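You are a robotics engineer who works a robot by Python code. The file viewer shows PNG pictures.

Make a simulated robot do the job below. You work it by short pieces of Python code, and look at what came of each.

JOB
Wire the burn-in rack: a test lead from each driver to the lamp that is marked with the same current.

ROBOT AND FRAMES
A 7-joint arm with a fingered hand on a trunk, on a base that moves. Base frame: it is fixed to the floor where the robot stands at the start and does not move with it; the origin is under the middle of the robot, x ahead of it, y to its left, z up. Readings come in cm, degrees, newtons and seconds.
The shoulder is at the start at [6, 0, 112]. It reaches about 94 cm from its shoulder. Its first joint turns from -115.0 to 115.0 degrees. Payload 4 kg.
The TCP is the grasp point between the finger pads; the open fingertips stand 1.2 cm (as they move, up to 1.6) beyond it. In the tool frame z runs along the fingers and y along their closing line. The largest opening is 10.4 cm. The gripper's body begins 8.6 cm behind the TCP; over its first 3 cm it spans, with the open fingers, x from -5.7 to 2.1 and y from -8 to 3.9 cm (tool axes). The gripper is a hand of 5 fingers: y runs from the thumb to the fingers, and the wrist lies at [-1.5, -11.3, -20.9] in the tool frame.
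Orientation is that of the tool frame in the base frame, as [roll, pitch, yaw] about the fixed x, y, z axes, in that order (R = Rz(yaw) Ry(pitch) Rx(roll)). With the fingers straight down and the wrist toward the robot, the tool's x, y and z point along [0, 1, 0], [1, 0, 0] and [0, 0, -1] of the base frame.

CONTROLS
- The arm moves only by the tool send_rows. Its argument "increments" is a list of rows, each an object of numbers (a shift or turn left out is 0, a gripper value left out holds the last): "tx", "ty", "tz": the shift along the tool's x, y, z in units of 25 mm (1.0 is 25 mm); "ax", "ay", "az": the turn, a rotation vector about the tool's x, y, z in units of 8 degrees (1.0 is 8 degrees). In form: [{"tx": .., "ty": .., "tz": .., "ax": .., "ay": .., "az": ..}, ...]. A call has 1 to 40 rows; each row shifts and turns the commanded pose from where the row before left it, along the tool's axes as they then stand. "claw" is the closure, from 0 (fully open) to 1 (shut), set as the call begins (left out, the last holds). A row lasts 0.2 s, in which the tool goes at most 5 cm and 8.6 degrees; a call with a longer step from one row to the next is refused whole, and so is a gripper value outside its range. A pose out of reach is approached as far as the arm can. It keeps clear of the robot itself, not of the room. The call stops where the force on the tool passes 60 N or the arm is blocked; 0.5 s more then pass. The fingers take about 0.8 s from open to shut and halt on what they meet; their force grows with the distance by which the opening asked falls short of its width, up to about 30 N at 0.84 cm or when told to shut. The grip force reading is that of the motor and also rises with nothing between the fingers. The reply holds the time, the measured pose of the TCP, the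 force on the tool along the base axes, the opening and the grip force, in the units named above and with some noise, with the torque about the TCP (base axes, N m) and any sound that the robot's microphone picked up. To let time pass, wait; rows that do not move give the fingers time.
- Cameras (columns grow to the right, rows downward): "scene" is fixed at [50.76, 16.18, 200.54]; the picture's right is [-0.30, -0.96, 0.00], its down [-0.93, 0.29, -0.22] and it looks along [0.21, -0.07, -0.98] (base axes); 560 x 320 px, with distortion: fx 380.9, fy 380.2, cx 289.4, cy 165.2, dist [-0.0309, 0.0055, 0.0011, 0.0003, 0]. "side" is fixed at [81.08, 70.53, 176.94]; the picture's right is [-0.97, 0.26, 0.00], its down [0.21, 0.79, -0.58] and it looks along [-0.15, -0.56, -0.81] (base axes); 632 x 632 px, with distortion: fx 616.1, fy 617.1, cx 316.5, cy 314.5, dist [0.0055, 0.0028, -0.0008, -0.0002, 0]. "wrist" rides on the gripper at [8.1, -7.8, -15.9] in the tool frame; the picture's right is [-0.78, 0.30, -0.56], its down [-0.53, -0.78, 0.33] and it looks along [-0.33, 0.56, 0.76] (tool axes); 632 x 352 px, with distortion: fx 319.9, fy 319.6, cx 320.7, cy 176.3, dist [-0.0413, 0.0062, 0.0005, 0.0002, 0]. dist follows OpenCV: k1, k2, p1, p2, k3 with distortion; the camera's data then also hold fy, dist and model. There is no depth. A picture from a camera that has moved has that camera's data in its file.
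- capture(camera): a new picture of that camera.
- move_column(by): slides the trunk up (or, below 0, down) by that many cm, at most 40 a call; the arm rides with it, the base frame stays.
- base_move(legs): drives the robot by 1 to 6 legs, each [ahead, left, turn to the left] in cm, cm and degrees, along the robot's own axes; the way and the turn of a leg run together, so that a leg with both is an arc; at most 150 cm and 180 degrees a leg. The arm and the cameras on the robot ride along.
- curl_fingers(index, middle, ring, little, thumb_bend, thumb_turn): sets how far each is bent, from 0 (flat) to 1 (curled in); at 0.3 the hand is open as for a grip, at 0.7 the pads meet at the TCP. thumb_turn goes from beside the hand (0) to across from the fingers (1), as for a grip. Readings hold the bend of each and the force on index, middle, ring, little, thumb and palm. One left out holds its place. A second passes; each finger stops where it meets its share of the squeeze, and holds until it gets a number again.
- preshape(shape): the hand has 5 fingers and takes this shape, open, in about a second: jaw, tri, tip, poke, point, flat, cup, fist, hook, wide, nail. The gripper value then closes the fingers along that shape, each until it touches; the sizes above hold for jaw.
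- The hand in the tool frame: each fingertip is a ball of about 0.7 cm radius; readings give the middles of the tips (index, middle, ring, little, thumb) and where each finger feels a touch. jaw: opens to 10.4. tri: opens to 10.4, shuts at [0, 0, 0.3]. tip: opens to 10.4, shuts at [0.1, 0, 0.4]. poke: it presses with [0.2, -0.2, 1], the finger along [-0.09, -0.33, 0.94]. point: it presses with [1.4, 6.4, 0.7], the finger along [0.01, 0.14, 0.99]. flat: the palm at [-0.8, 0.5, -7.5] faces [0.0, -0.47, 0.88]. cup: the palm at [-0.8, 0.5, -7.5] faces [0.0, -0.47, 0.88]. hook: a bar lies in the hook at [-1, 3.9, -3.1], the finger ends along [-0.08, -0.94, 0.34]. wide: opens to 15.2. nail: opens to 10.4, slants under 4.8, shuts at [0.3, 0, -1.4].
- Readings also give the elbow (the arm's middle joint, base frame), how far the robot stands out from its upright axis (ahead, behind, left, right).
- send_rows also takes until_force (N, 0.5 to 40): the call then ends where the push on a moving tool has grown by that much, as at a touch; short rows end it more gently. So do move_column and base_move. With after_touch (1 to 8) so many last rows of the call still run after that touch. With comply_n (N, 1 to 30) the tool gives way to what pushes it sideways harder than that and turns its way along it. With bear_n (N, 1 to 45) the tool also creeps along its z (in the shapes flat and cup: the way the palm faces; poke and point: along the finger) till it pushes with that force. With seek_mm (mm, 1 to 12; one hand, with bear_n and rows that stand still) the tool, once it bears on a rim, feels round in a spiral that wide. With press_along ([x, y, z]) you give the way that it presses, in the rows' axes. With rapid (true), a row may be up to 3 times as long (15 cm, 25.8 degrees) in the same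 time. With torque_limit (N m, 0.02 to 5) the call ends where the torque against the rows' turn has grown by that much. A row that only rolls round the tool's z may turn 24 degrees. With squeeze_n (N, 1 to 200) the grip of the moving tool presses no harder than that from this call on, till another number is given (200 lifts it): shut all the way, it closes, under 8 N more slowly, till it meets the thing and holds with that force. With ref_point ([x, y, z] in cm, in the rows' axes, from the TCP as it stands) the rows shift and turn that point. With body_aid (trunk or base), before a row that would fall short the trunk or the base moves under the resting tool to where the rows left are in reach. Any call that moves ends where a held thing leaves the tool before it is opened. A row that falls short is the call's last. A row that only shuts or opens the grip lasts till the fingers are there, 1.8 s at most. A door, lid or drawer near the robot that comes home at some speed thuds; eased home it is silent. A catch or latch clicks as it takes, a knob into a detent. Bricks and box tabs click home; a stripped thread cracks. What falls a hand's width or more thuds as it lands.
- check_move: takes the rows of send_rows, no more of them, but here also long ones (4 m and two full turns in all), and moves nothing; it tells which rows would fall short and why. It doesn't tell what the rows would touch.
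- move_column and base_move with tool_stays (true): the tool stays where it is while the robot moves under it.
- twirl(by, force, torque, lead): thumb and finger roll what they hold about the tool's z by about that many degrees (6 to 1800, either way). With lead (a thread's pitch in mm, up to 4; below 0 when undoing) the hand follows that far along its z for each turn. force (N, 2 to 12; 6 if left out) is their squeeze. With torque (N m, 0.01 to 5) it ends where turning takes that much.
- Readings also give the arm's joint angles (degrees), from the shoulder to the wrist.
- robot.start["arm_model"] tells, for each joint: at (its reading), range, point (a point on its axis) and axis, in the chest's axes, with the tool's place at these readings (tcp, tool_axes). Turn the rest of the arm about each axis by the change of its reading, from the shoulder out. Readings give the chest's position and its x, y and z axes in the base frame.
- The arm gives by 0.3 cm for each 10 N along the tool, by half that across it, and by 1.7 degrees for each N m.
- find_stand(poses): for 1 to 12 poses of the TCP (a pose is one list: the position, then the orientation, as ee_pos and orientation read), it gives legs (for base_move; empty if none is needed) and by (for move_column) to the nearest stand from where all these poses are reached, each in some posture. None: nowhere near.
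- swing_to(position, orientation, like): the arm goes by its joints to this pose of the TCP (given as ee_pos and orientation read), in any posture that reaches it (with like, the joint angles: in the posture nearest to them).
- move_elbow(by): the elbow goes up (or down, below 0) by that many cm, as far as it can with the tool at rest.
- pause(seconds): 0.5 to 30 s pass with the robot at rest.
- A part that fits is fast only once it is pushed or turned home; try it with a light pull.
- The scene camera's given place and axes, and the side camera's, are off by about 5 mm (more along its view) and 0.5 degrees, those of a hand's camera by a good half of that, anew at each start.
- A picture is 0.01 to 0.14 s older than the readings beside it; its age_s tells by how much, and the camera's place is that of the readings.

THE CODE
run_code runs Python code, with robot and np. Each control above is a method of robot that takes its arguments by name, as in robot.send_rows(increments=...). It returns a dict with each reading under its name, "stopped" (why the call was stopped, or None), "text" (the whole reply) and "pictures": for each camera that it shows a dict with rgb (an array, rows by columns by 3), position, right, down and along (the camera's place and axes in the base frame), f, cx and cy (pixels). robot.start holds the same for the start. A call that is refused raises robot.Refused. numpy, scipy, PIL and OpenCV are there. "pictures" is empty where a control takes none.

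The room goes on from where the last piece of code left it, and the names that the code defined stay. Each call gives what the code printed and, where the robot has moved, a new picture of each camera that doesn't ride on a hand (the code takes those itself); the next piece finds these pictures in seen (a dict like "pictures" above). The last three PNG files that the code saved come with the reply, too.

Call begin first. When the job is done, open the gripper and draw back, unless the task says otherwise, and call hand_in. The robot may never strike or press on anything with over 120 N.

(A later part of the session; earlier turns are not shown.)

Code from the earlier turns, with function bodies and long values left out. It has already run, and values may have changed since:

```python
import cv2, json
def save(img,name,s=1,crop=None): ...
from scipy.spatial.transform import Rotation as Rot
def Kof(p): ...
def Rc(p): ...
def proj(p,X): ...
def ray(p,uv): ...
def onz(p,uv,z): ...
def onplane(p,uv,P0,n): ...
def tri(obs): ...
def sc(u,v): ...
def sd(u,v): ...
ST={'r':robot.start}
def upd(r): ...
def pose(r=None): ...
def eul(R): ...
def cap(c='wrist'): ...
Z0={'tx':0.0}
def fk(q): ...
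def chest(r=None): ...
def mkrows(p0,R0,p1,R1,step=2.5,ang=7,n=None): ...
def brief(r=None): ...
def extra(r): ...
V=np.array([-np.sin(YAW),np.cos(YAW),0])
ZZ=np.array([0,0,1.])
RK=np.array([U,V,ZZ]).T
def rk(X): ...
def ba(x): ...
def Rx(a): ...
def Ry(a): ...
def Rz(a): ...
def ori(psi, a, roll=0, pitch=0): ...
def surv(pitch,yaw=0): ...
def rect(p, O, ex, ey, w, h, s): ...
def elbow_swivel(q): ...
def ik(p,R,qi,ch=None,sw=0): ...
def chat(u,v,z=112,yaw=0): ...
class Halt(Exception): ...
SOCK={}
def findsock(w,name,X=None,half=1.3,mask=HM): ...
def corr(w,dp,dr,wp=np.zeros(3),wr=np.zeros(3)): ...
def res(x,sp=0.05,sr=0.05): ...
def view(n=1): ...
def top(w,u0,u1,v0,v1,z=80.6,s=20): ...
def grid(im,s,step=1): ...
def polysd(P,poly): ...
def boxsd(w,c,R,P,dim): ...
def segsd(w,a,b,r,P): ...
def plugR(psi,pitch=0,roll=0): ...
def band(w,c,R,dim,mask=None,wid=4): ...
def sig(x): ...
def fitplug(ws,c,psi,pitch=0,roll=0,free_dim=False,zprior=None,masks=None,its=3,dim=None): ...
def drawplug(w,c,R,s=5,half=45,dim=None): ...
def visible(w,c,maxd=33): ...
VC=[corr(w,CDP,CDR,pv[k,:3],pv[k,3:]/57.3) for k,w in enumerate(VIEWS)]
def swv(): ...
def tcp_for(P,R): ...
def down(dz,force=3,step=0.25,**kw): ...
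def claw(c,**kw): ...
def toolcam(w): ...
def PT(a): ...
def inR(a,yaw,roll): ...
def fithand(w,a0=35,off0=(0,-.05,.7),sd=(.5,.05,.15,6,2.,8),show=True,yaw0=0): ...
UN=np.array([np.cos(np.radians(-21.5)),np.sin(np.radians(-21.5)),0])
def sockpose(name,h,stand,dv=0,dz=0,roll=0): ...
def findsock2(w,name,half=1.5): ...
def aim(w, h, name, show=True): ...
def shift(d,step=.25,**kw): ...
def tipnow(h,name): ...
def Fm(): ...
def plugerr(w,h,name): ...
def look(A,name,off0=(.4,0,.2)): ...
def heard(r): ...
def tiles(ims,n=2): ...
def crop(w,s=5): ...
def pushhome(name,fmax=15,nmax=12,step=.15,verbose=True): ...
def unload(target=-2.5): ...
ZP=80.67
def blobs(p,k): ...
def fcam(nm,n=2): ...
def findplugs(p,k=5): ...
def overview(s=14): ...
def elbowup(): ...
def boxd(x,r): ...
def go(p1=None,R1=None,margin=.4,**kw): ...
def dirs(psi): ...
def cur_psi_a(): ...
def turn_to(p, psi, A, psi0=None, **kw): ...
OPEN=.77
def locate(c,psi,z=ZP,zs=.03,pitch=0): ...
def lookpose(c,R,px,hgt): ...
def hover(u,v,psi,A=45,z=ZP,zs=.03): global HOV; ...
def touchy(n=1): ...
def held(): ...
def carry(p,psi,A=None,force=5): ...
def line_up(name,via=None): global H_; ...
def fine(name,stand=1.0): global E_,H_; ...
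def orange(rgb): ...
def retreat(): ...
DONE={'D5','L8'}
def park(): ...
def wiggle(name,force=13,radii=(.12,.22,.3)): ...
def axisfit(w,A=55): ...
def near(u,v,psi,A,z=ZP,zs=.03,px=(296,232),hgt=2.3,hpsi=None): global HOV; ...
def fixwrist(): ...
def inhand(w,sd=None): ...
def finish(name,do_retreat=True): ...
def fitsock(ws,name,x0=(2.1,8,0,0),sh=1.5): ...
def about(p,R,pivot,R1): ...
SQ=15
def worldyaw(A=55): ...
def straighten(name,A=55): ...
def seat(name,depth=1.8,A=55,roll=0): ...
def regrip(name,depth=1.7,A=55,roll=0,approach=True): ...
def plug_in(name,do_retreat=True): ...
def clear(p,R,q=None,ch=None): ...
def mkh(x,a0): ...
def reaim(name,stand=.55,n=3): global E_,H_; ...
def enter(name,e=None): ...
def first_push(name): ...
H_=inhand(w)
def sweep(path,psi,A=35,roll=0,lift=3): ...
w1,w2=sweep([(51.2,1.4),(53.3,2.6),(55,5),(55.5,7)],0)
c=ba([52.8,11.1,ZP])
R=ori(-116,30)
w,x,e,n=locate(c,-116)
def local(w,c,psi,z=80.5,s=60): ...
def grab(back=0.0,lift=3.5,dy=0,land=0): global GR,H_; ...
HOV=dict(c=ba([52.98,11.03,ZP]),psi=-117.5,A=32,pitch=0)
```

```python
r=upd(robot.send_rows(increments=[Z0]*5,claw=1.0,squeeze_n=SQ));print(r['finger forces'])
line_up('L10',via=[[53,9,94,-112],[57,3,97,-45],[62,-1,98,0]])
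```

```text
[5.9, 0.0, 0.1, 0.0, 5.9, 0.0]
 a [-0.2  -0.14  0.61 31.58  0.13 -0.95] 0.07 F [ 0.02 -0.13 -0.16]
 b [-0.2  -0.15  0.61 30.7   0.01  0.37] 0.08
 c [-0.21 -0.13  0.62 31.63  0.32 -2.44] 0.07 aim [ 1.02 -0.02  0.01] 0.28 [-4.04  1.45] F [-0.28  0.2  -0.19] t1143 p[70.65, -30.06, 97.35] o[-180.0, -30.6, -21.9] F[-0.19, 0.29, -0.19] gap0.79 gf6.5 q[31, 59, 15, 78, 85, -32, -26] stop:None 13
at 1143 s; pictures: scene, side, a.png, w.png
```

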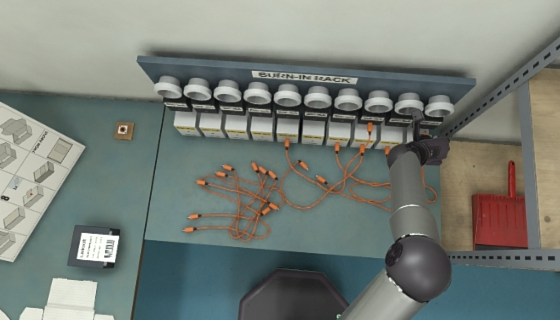

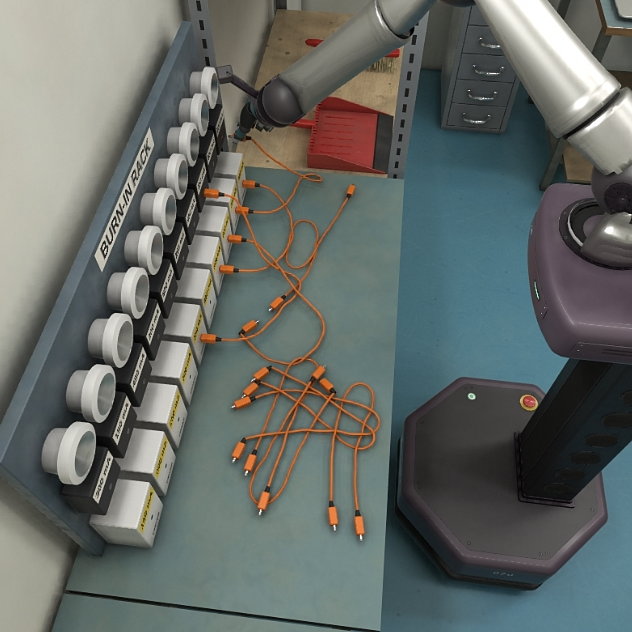

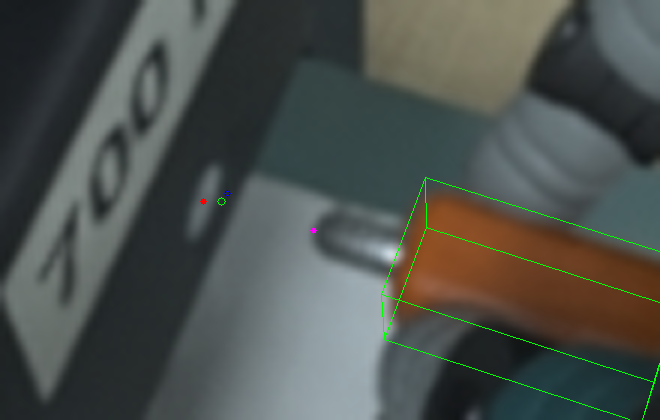

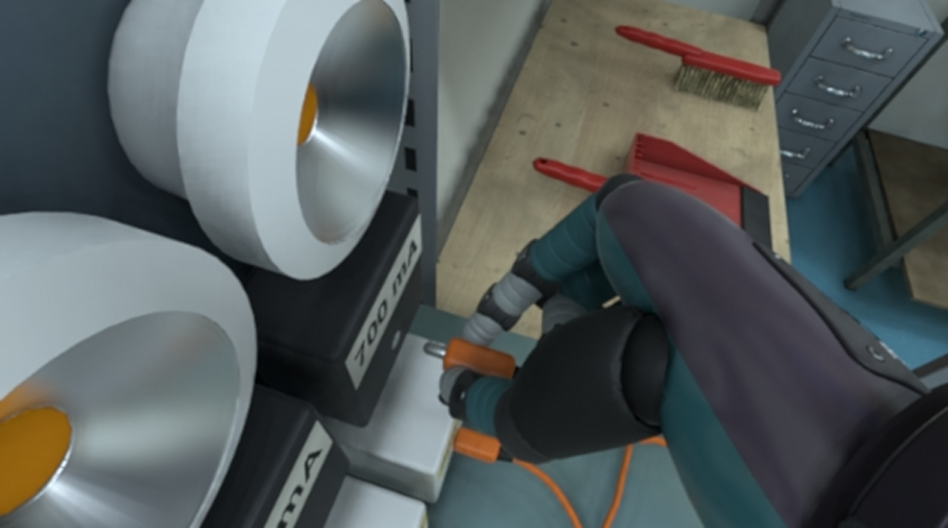

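```python
def findsock2(w,name,half=1.5):
    X=SOCK[name];uv=proj(w,X)[0];S=4;hw=16
    u0=np.round(uv).astype(int)
    g=w['rgb'].astype(np.float32).mean(2)
    im=cv2.resize(cv2.getRectSubPix(g,(2*hw+1,2*hw+1),(float(u0[0]),float(u0[1]))),None,fx=S,fy=S,interpolation=cv2.INTER_CUBIC)
    th=np.linspace(0,2*np.pi,40)
    def ell(r): return proj(w,X+r*(np.cos(th)[:,None]*V+np.sin(th)[:,None]*ZZ))-uv
    e=np.abs(ell(.43)).max(0);n=np.minimum(((e+2)*S).astype(int),hw*S-20)
    best=(-1,None)
    for bg,ring,hole in ([(1,.9,0)] if name[0]=='D' else [(.3,1,.2),(.3,1,.7),(.3,1,1)]):
        t=np.full((2*n[1]+1,2*n[0]+1),bg,np.float32)
        cv2.fillPoly(t,[((ell(.38)*S+n)*16).round().astype(np.int32)],float(ring),cv2.LINE_8,4)
        cv2.fillPoly(t,[((ell(.29)*S+n)*16).round().astype(np.int32)],float(hole),cv2.LINE_8,4)
        t=cv2.GaussianBlur(t,(0,0),.8*S)
        m=cv2.matchTemplate(im,t,cv2.TM_CCOEFF_NORMED);_,mx,_,(a,b)=cv2.minMaxLoc(m)
        if mx>best[0]: best=(mx,np.array([a+n[0]+.5,b+n[1]+.5])/S-.5+u0-hw)
    return best[1],best[0],uv
def setgrip():
    f=ST['r']['finger forces'][0]
    if f<9:
        r=upd(robot.send_rows(increments=[Z0]*5,claw=1.0,squeeze_n=26));print(' grip raised',r['finger forces'])
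        if r['finger forces'][0]>18: r=upd(robot.send_rows(increments=[Z0]*3,claw=1.0,squeeze_n=SQ))
setgrip()
fine('L10')
first_push('L10')
```

```text
grip raised [10.8, 0.1, 0.0, 0.0, 10.9, 0.0]
 b [-0.23 -0.1   0.62 31.59 -0.86 -1.98] 0.08
 c [-0.23 -0.1   0.62 31.54 -1.11 -1.92] 0.08 aim [1.19 0.09 0.04] 0.87 [-3.33  2.38] F [-0.24  0.13  0.15] t1146 p[70.69, -30.14, 97.21] o[-179.8, -31.5, -22.5] F[-0.18, 0.21, 0.15] gap0.69 gf11.8 q[31, 59, 15, 79, 84, -32, -24] stop:None 13
  reaim [ 0.56  0.08 -0.09] side -0.11 0.77
  reaim [0.55 0.01 0.01] side -0.01 0.78
 enter depth 0.24 [ 0.44 -0.16 -0.03] F [-0.24 -2.36 -0.79] [] stopped
 wiggle 0.1 [-3.5  -2.03 -0.3 ] [-1.32 -0.06  0.73] [] None
 in [-0.4  -0.09  0.63 35.19 -4.09  0.01] depth 0.47 centre [-1.74  0.04  0.11] yaw 3.2 pitch -3.4
 push [(-4.9, -0.8, 0.1, -1.31), (-7.9, 0.0, 1.5, -1.28), (-10.5, -0.0, 2.3, -1.26)]
 in [-0.47 -0.08  0.62 35.15 -5.87  0.08] depth 0.48 centre [-1.72  0.05  0.12] yaw 4.9 pitch -3.5
at 1161 s; pictures: scene, side, w.png, a.png
```

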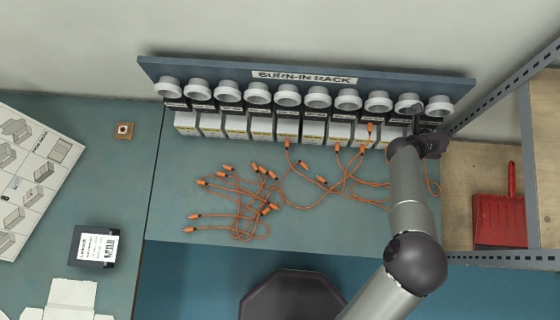

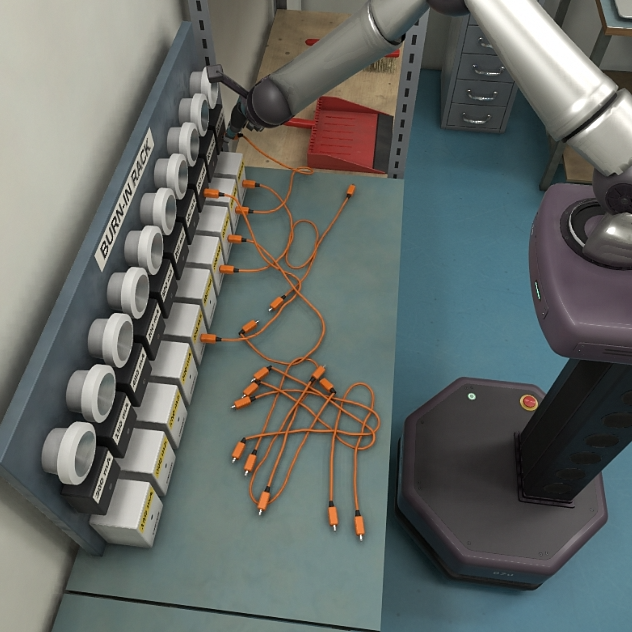

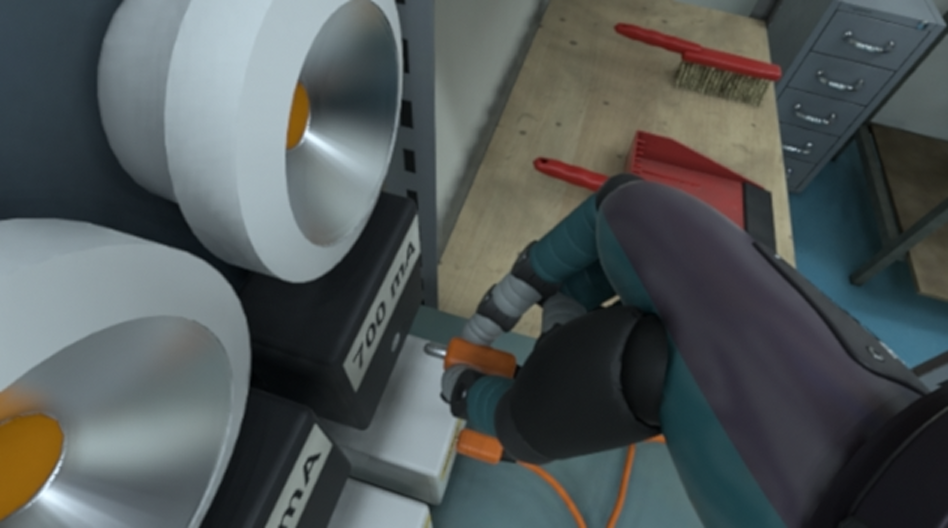

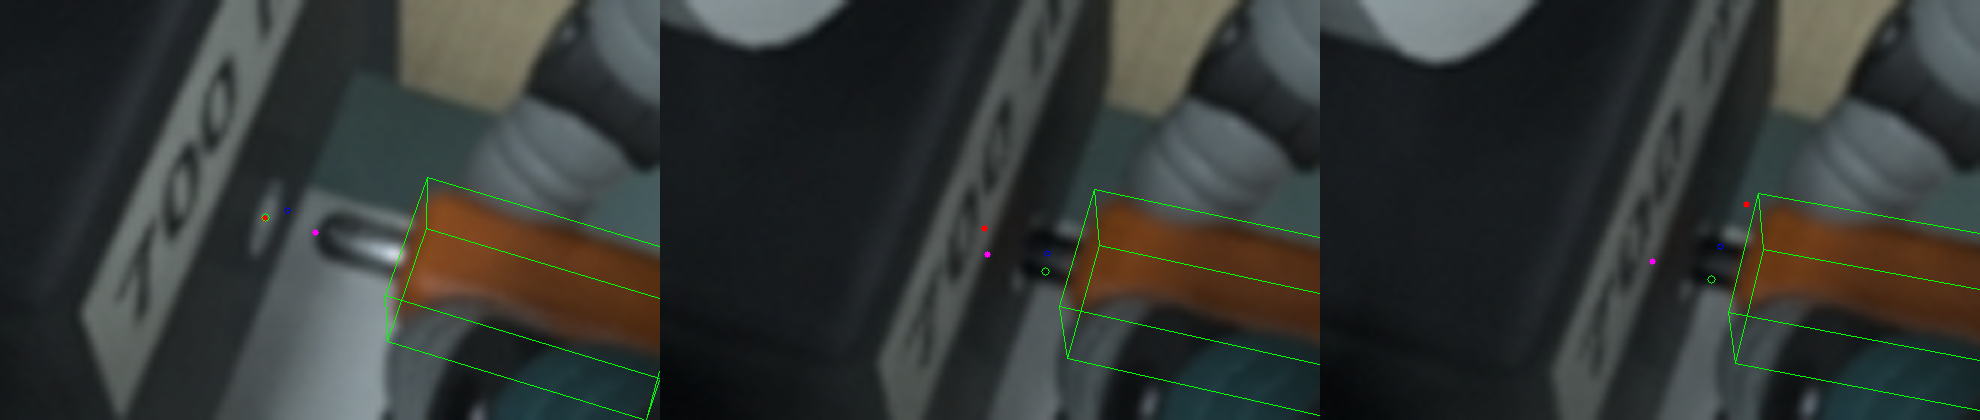

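```python
def straight1(name):
    w=view(2);h=inhand(w,sd=(.5,.1,.1,5,5,5))
    d=rk(w['tR']@h['R'][:,0]);yaw=np.degrees(np.arctan2(d[1],d[0]));pit=np.degrees(np.arcsin(d[2]))
    if h['rms']<.19 and np.hypot(yaw,pit)>3:
        dR=RK@Rz(-np.clip(yaw,-6,6))@Ry(np.clip(pit,-5,5)*.7)@RK.T
        p1,R1=about(*pose(),SOCK[name],dR@pose()[1]);go(p1,R1,step=.15,ang=2,quiet=True,fix=False)
        return True
    return False
unload(-4);straight1('L10')
wiggle('L10',force=7,radii=(.08,))
w=view(2);h=inhand(w,sd=(.5,.1,.1,5,5,5));print(h['x'],*plugerr(w,h,'L10'),rk(ST['r']['mean force']),ST['r'].get('touch'));save(aim(w,h,'L10')[3],'a.png')
```

```text
wiggle 0.08 [-6.13 -0.81  1.3 ] [-1.26  0.07  0.61] [] None
[-0.4  -0.09  0.63 35.91 -4.27  0.1 ] centre [-1.64  0.19 -0.03] yaw 0.8 pitch -2.9 [-6.45  0.23  0.31] [[0.18, 0.61, 0.31], None, None, None, [0.1, -0.71, 0.28]]
at 1171 s; pictures: scene, side, a.png
```

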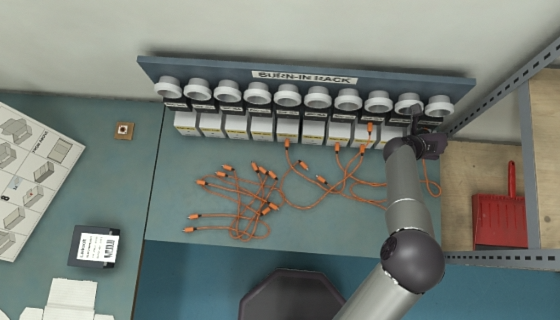

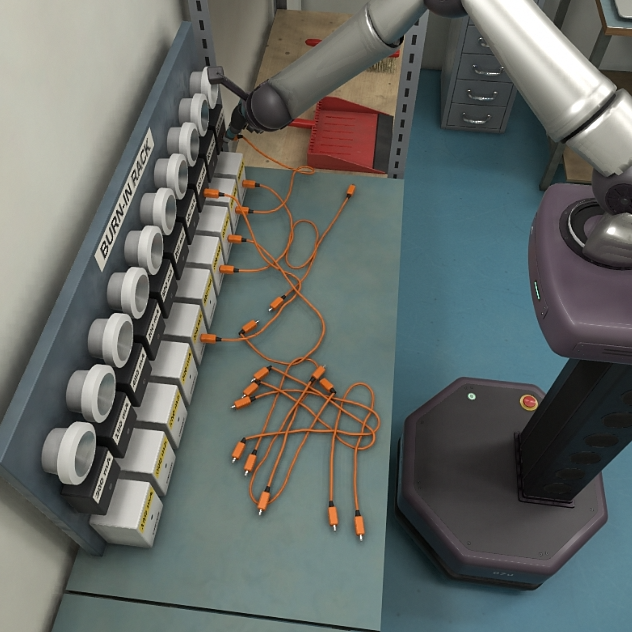

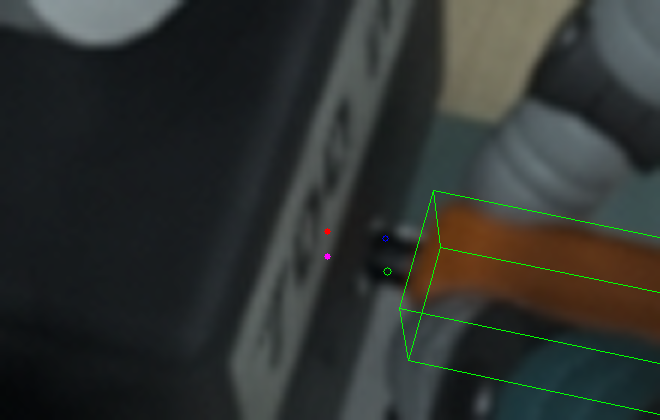

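```python
def plug_in(name,do_retreat=True):
    setgrip()
    d=first_push(name)
    if d<.55 or True:
        unload(-4);s_=straight1(name)
        if s_ or d<.55: wiggle(name,force=7,radii=(.08,))
    if d<.4: raise Halt('too shallow to let go')
    return finish(name,do_retreat)
if finish('L10'):
    park();PLS=overview()
```

```text
regrip gap 0.0 gf 23.9 [ 0.08 -0.28  0.08] None
Traceback (most recent call last):
  File "code84", line 10, in <module>
    if finish('L10'):
       ~~~~~~^^^^^^^
  File "code62", line 13, in finish
    snap=seat(name)
  File "code69", line 15, in seat
    if not held(): raise Halt('regrip missed')
                   ^^^^^^^^^^^^^^^^^^^^^^^^^^^
Halt: regrip missed
at 1186 s; pictures: scene, side
```

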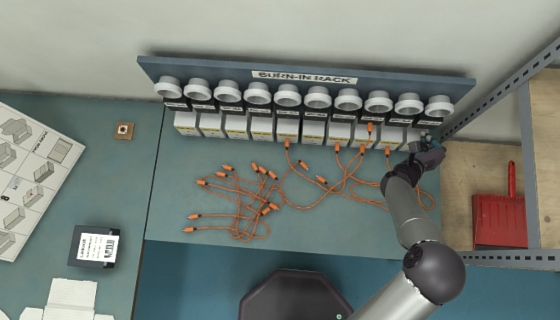

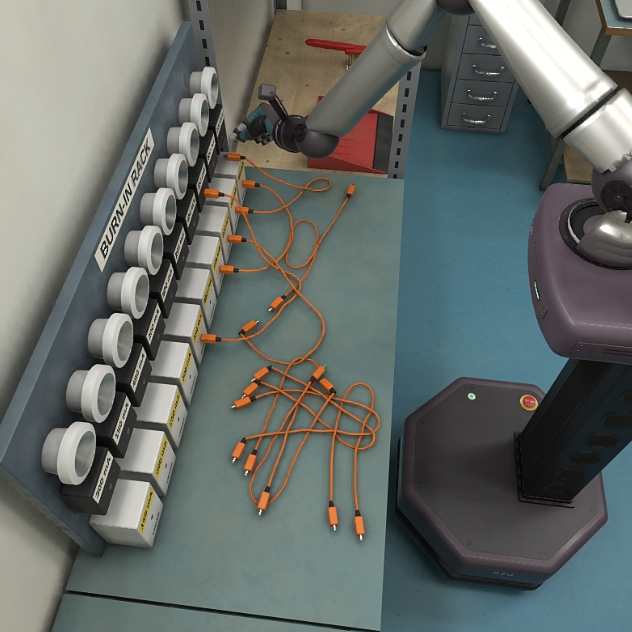

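```python
claw(OPEN)
ws=[view(3)]
go(ba([74,-1,95]),ori(10,50),step=1,fix=False,quiet=True,until_force=4);ws.append(view(3))
sv=fcam('side',3)
print('driver top',[rk(tri([(VC[0],w2(*a)),(VC[22],b)])[0]) for a,b in []])
x,e,n=fitplug(ws+[sv],ba([78,-2.3,90.4]),0,zprior=(90.4,.1),its=4);print(x[:6],e,n)
save(np.hstack([drawplug(w,ba(x[:3]),plugR(*x[3:6]),s=4,half=60) for w in ws+[sv]]),'a.png');save(ws[-1],'w.png',2)
```

```text
driver top []
[78.52 -3.   90.49 -0.72 -0.5  -5.6 ] 0.13171782402946255 [63, 435, 201]
at 1191 s; pictures: scene, side, a.png, w.png
```

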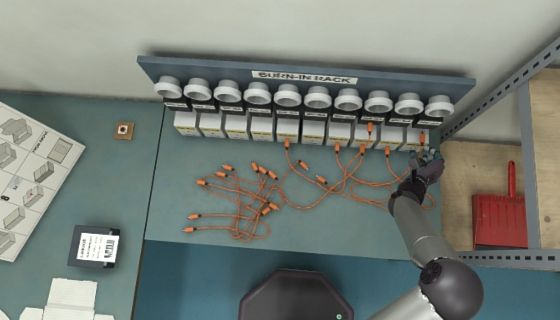

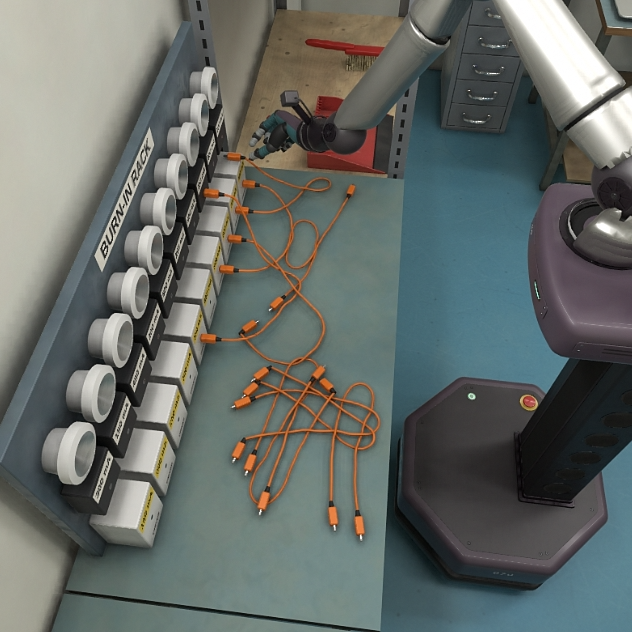

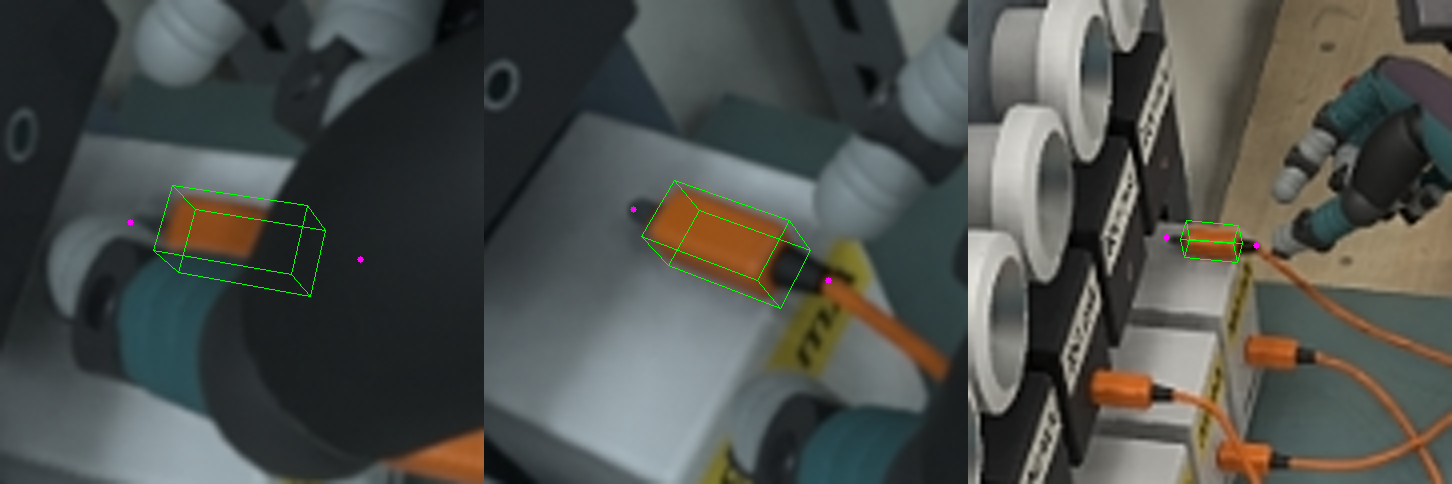

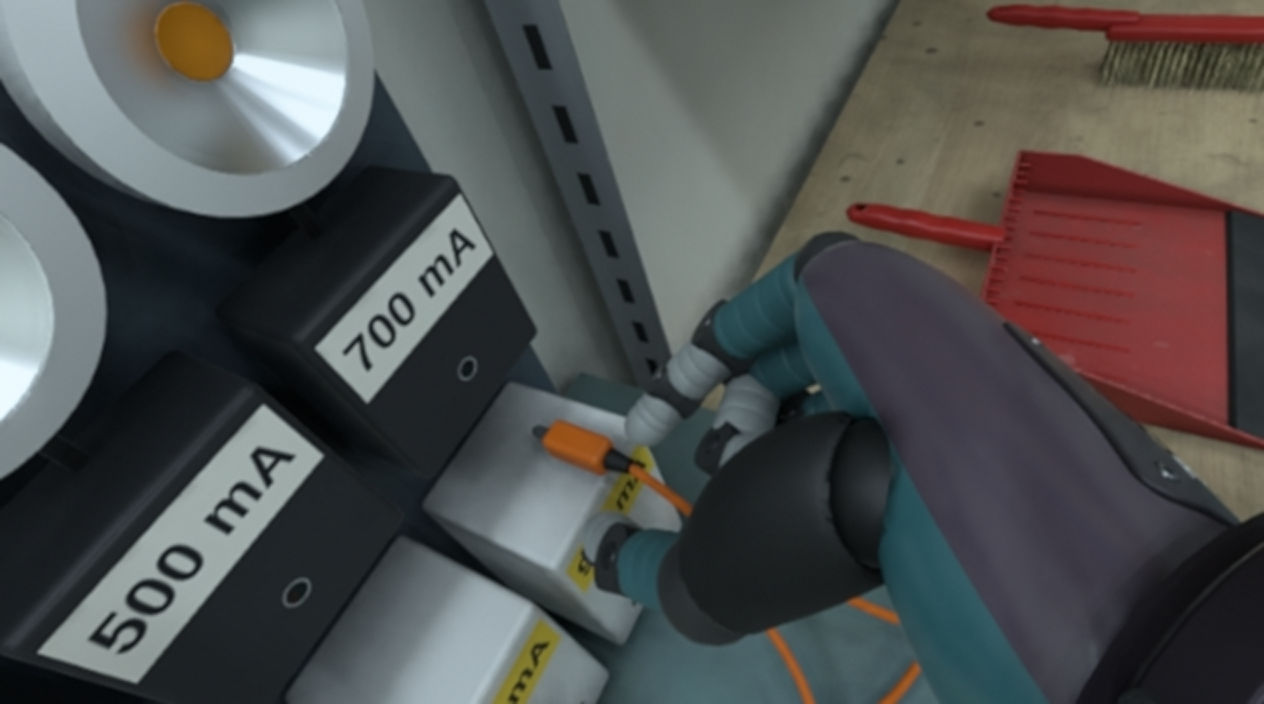

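```python
def grab(back=0.0,lift=3.5,dy=0,land=0,wfix=None):
    global H_,GR
    c,psi,A=HOV['c'],HOV['psi'],HOV['A'];R=ori(psi,A);d,y=dirs(psi)
    go(tcp_for(c+ZZ*1.5+d*(land-back)+y*dy,R),R,quiet=True,step=.8)
    r=down(pose()[0][2]-(c[2]+.2),force=2.5,step=.15)
    print(' down z',r['ee_pos'][2],r['finger forces'],r.get('touch'))
    if r['ee_pos'][2]>c[2]+HOV.get('zmax',.85): 
        save(view(2),'w.png',2);raise Halt('fingers stand on something')
    if land: shift(-d*land,step=.2)
    r=upd(robot.pause(seconds=.5));zg=r['ee_pos'][2]
    w0=view(1)
    r=claw(1.0,squeeze_n=8);r=upd(robot.send_rows(increments=[Z0]*3,claw=1.0,squeeze_n=SQ));setgrip();r=ST['r']
    print(' shut',r['finger_gap'],r['grasp_force'],r['finger forces'],r.get('touch'))
    r=go(pose()[0]+ZZ*lift,step=.8,fix=False,quiet=True)
    GR=dict(A=A,w=wfix or (zg-c[2])*.6+.6*.4);w=view(3)
    H_=inhand(w);print(' held',H_['x'],round(H_['rms'],2),'w0',round(GR['w'],2),'gf',ST['r']['grasp_force'],'F',rk(ST['r']['mean force']),ST['r'].get('touch'))
    save(np.hstack([cv2.resize(w0['rgb'][187:278,260:351],(546,546),interpolation=cv2.INTER_CUBIC),H_['im']]),'b.png')
    if not held() or (H_['rms']<.2 and (abs(H_['x'][4])>12 or abs(H_['x'][3]-A)>9)): raise Halt('bad grip')
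    return H_
near(78.5,-3.0,0,48,z=90.45,zs=.05,px=(296,234),hgt=1.8)
grab(back=.15,lift=1.5,wfix=.58)
go(pose()[0]-UN*5+ZZ*1,step=.8,fix=False,quiet=True)
p,R=sockpose('L10',H_,3);go(p,R,step=1,ang=4,quiet=True,until_force=5,fix=False)
fine('L10')
```

```text
look [78.6  -2.81 90.43 -2.12 -1.92 -3.74] 0.08 [549] F [-0.33 -0.11 -0.22]
 look [78.62 -2.93 90.43 -2.02 -0.95 -3.5 ] 0.08 [517] F [-0.07 -0.24  0.22]
t1194 p[70.17, -29.87, 92.37] o[179.9, -47.9, -23.9] F[-0.15, -0.2, 0.22] gap2.55 gf0.1 q[33, 67, 14, 84, 40, -38, 28] stop:None 13 (np.float64(4.8456116279068855), 'lamps', 11)
 down z 91.23 [0.9, 0.0, 0.0, 0.0, 1.1, 0.0] [[-0.56, 2.02, 1.16], None, None, None, [-0.54, -2.23, 1.2]]
 grip raised [10.9, 0.0, 0.0, 0.0, 11.4, 0.0]
 shut 1.11 11.6 [10.9, 0.0, 0.0, 0.0, 11.4, 0.0] [[0.09, 0.7, 0.38], None, None, None, [0.06, -0.62, 0.39]]
 held [ 0.45  0.06  0.56 46.42 -2.57 -0.33] 0.09 w0 0.58 gf 11.1 F [-0.2  -0.01 -0.32] [[0.01, 0.72, 0.44], None, None, None, [0.14, -0.61, 0.31]]
 b [ 0.48  0.09  0.57 46.05 -1.39 -3.56] 0.08
 c [ 0.49  0.1   0.57 45.56 -1.29 -2.18] 0.08 aim [ 1.14  0.02 -0.06] 0.94 [-2.98  2.53] F [-0.21 -0.3  -0.4 ] t1212 p[70.12, -29.51, 97.29] o[-179.9, -46.1, -23.0] F[-0.3, -0.2, -0.4] gap0.95 gf11.7 q[31, 59, 11, 88, 47, -33, 22] stop:None 10
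at 1212 s; pictures: scene, side, b.png, a.png, w.png
```

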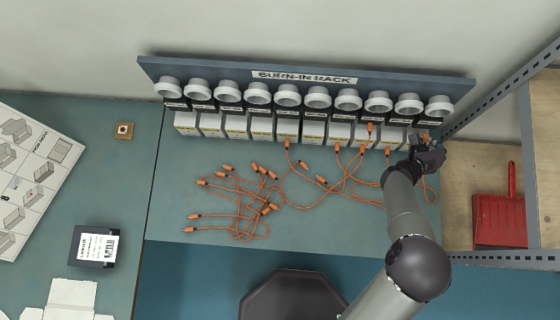

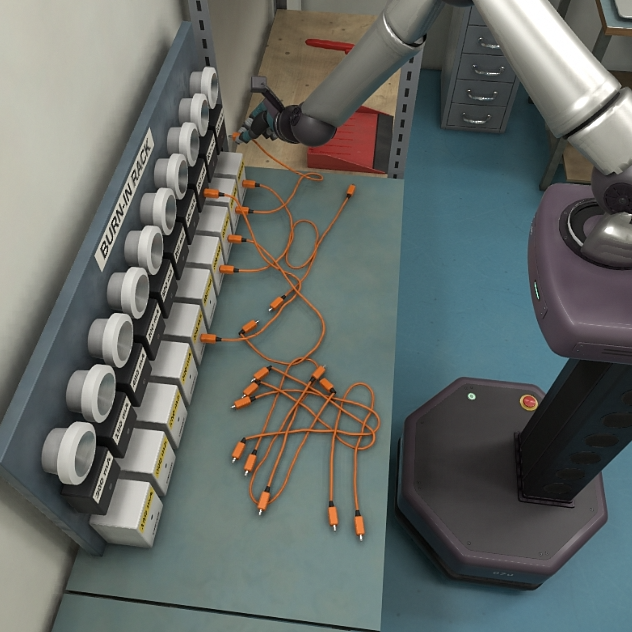

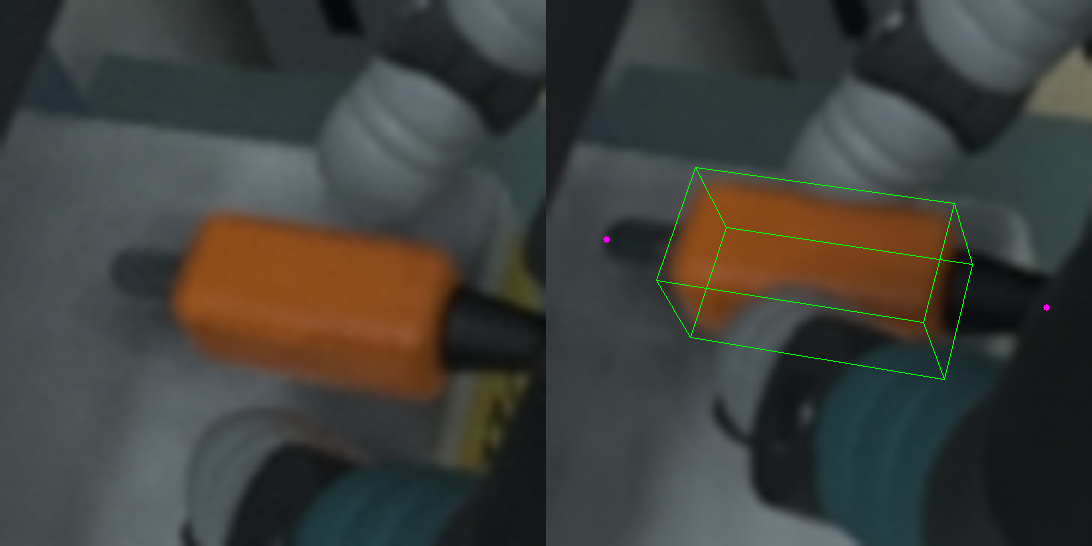

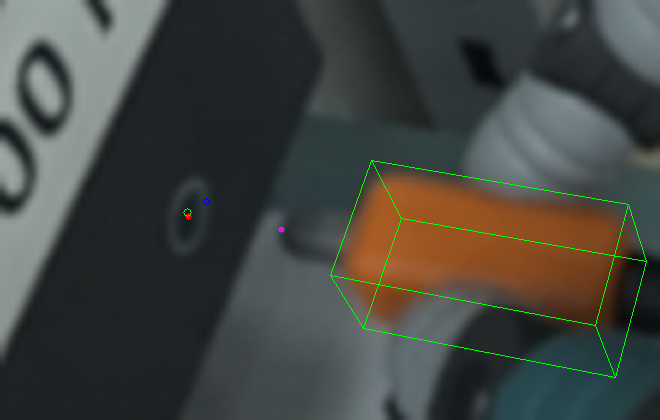

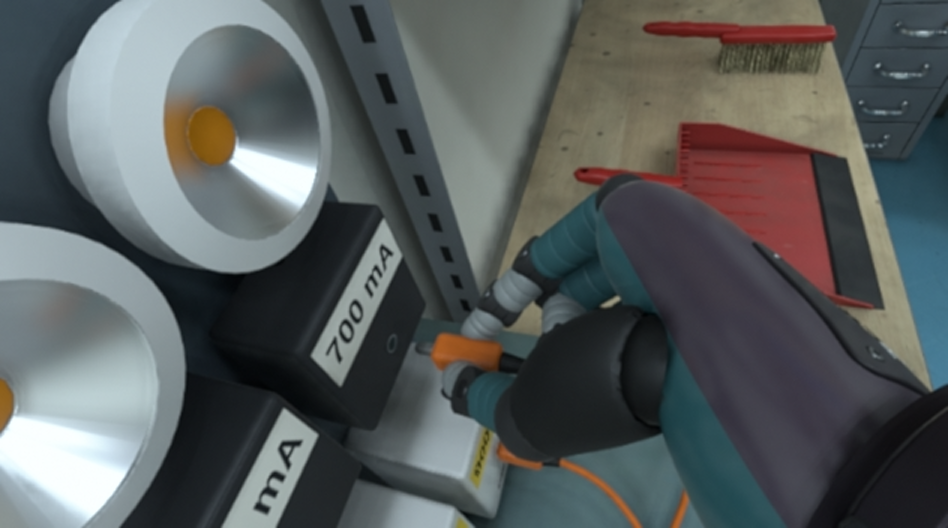

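```python
def drive(name):
    ims=[];snap=False
    f=ST['r']['finger forces'][0]
    upd(robot.send_rows(increments=[Z0]*3,claw=1.0,squeeze_n=24))
    for force,rad in [(10,.1),(13,.1),(14,.14)]:
        straight1(name)
        if force==10: shift(-ZZ*.06)
        snap=wiggle(name,force=force,radii=(rad,))
        w=view(2);h=inhand(w,sd=(.5,.1,.1,5,5,5));print('  ',h['x'],round(h['rms'],2),*plugerr(w,h,name),rk(ST['r']['mean force']),ST['r']['finger forces'][0],w['tips'][4]);ims.append(aim(w,h,name)[3])
        if snap or h['x'][0]<H_['x'][0]-.55: break
    save(np.hstack(ims),'b.png');return snap
first_push('L10')
print(drive('L10'))
```

```text
reaim [ 0.51 -0.02  0.03] side 0.04 0.92
 enter depth 0.19 [0.41 0.1  0.14] F [-2.01 -0.24 -0.34] [] stopped
 wiggle 0.1 [-4.14 -0.13  0.6 ] [-2.34  0.25  0.55] [] None
 in [ 0.37  0.12  0.57 44.88 -3.66 -0.82] depth 0.19 centre [-1.98  0.11 -0.02] yaw 2.3 pitch 1.2
Traceback (most recent call last):
  File "code87", line 13, in <module>
    first_push('L10')
    ~~~~~~~~~~^^^^^^^
  File "code75", line 34, in first_push
    if depth<.24 or abs(h['x'][3]-H_['x'][3])>8 or abs(h['x'][4]-H_['x'][4])>8: raise Halt('pin may be off the hole')
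                                                                                ^^^^^^^^^^^^^^^^^^^^^^^^^^^^^^^^^^^^^
Halt: pin may be off the hole
at 1222 s; pictures: scene, side, a.png
```

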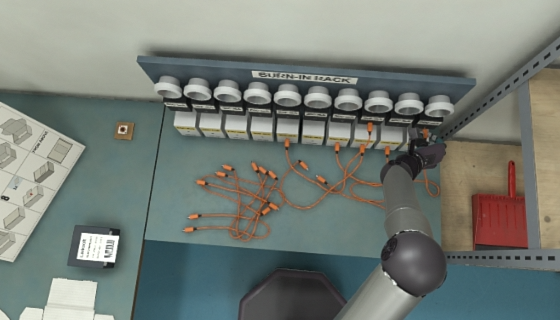

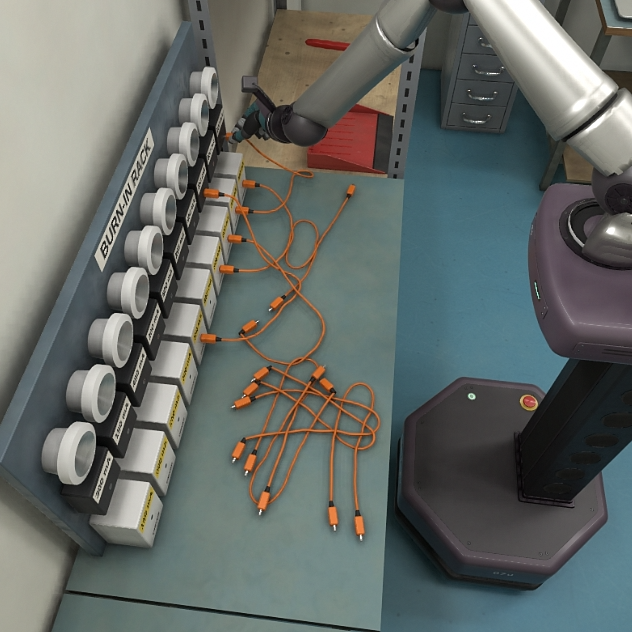

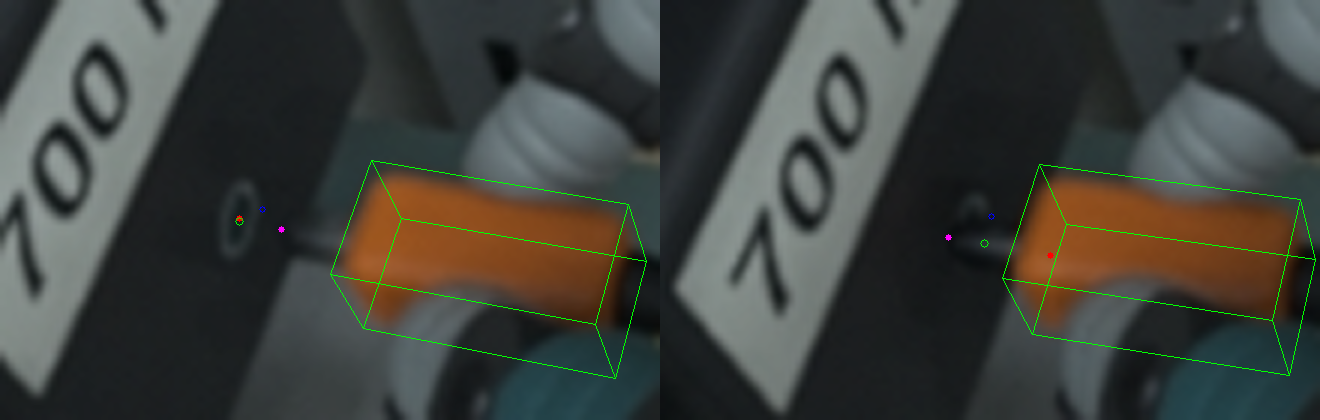

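```python
_fithand=fithand if '_fithand' not in globals() else _fithand
def fithand(*a,**k):
    h=_fithand(*a,**k);h['tip']=h['tip']+np.array([0,-.09,0]);return h
shift(-UN*.7,step=.2)
GR.pop('best',None)
w=view(2);H_=inhand(w);E_,mx,duv,im=aim(w,H_,'L10');print(H_['x'],E_,mx)
first_push('L10')
print(drive('L10'))
```

```text
[ 0.56  0.11  0.58 43.02  1.11 -0.08] [ 0.22 -0.07 -0.13] 0.8729797601699829
  reaim [ 0.58 -0.09  0.11] side 0.12 0.91
  reaim [ 0.67 -0.03  0.08] side 0.06 0.92
 enter depth 0.64 [ 0.78 -0.01 -0.04] F [-3.59 -0.03 -0.55] [] 
 in [ 0.34  0.11  0.57 50.26 -2.65 -0.97] depth 0.51 centre [-1.76 -0.15 -0.05] yaw 1.2 pitch -4.3
 push [(-4.6, -0.2, -0.0, -2.05), (-6.0, 0.3, 0.4, -1.93), (-8.1, 0.4, 0.3, -1.91)]
 in [ 0.27  0.1   0.58 50.06 -4.7  -0.76] depth 0.60 centre [-1.67 -0.18  0.05] yaw 3.3 pitch -4.2
 wiggle 0.1 [-9.76  0.76  0.  ] [-1.77  0.07  0.25] [] None
   [ 0.3   0.11  0.59 48.94 -4.54  1.05] 0.09 centre [-1.47 -0.06 -0.33] yaw 0.3 pitch -0.0 [-9.95  1.06  0.8 ] 23.5 [ 0.06 -1.07  0.28]
 wiggle 0.1 [-12.7    0.56  -0.9 ] [-1.27  0.1   0.23] ['heard: snap'] None
   [ 0.23  0.09  0.57 46.29 -5.76 -0.41] 0.1 centre [-1.04 -0.01 -0.34] yaw 1.4 pitch 2.5 [-13.19   0.2   -0.25] 23.4 [ 0.06 -1.07  0.28]
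True
at 1247 s; pictures: scene, side, a.png, b.png
```

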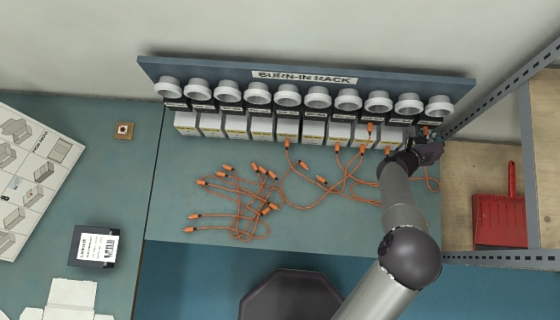

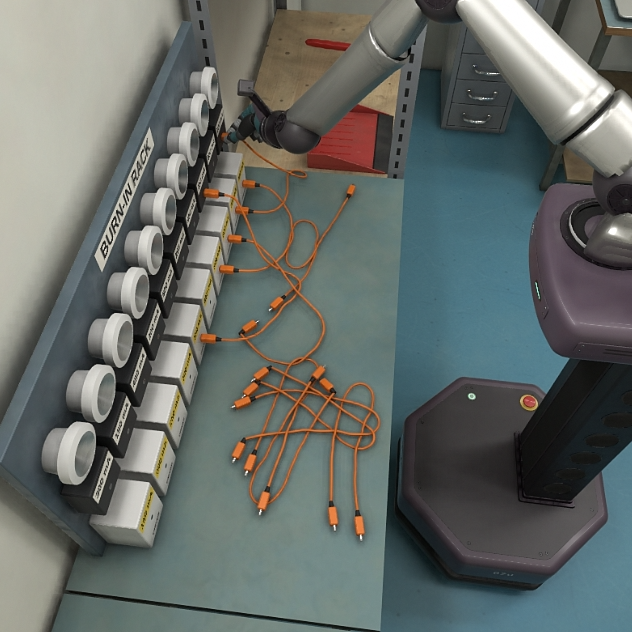

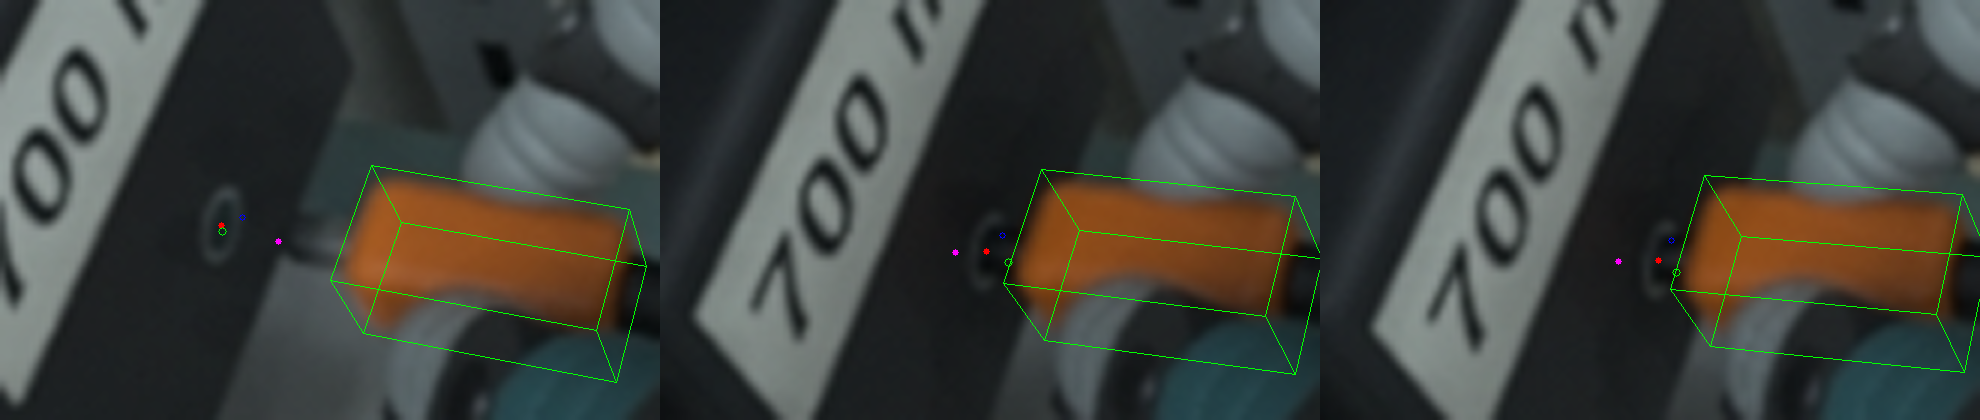

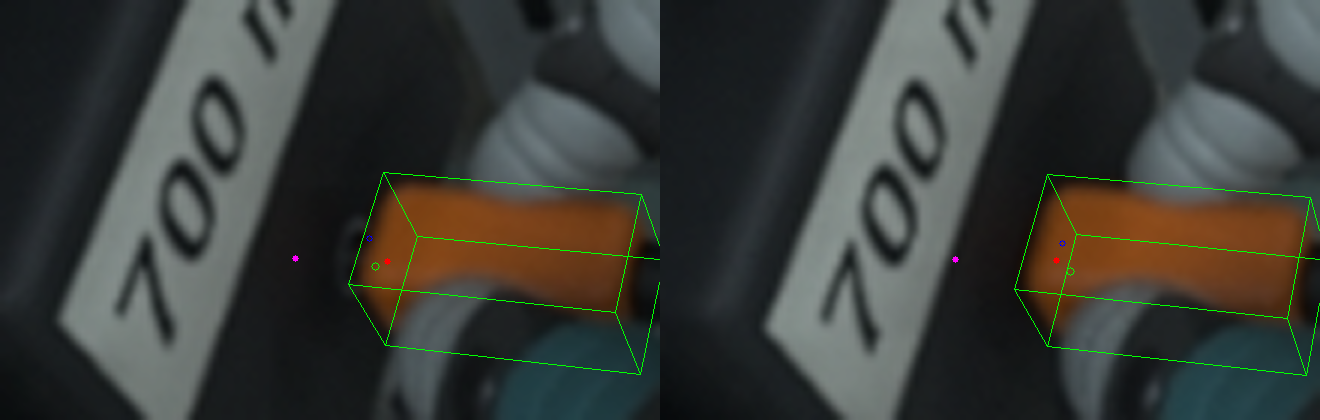

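```python
def release(name):
    unload(-2.5);claw(.74);DONE.add(name);w=view(2);save(crop(w,6),'c.png');retreat()
def plug_in(name):
    setgrip();d=first_push(name)
    if drive(name): print(name,'SNAP');release(name);return True
    print(name,'no snap, still holding');return False
release('L10');park();PLS=overview()
```

```text
0:(46.3,66.7,102) 1:(50.4,65.8,102) 2:(61.5,64.7,80) 3:(64.7,58.8,80) 4:(67.0,56.9,76) 5:(54.0,43.0,-42) 6:(65.7,42.2,48) 7:(55.6,40.7,-116) 8:(76.8,35.9,-7) 9:(69.6,32.4,-128) 10:(65.3,26.4,61) 11:(76.7,19.2,-6) 12:(76.7,10.9,-9) 13:(76.8,-5.6,-11) 14:(53.9,-6.3,-99)
at 1266 s; pictures: scene, side, c.png, ov.png
```

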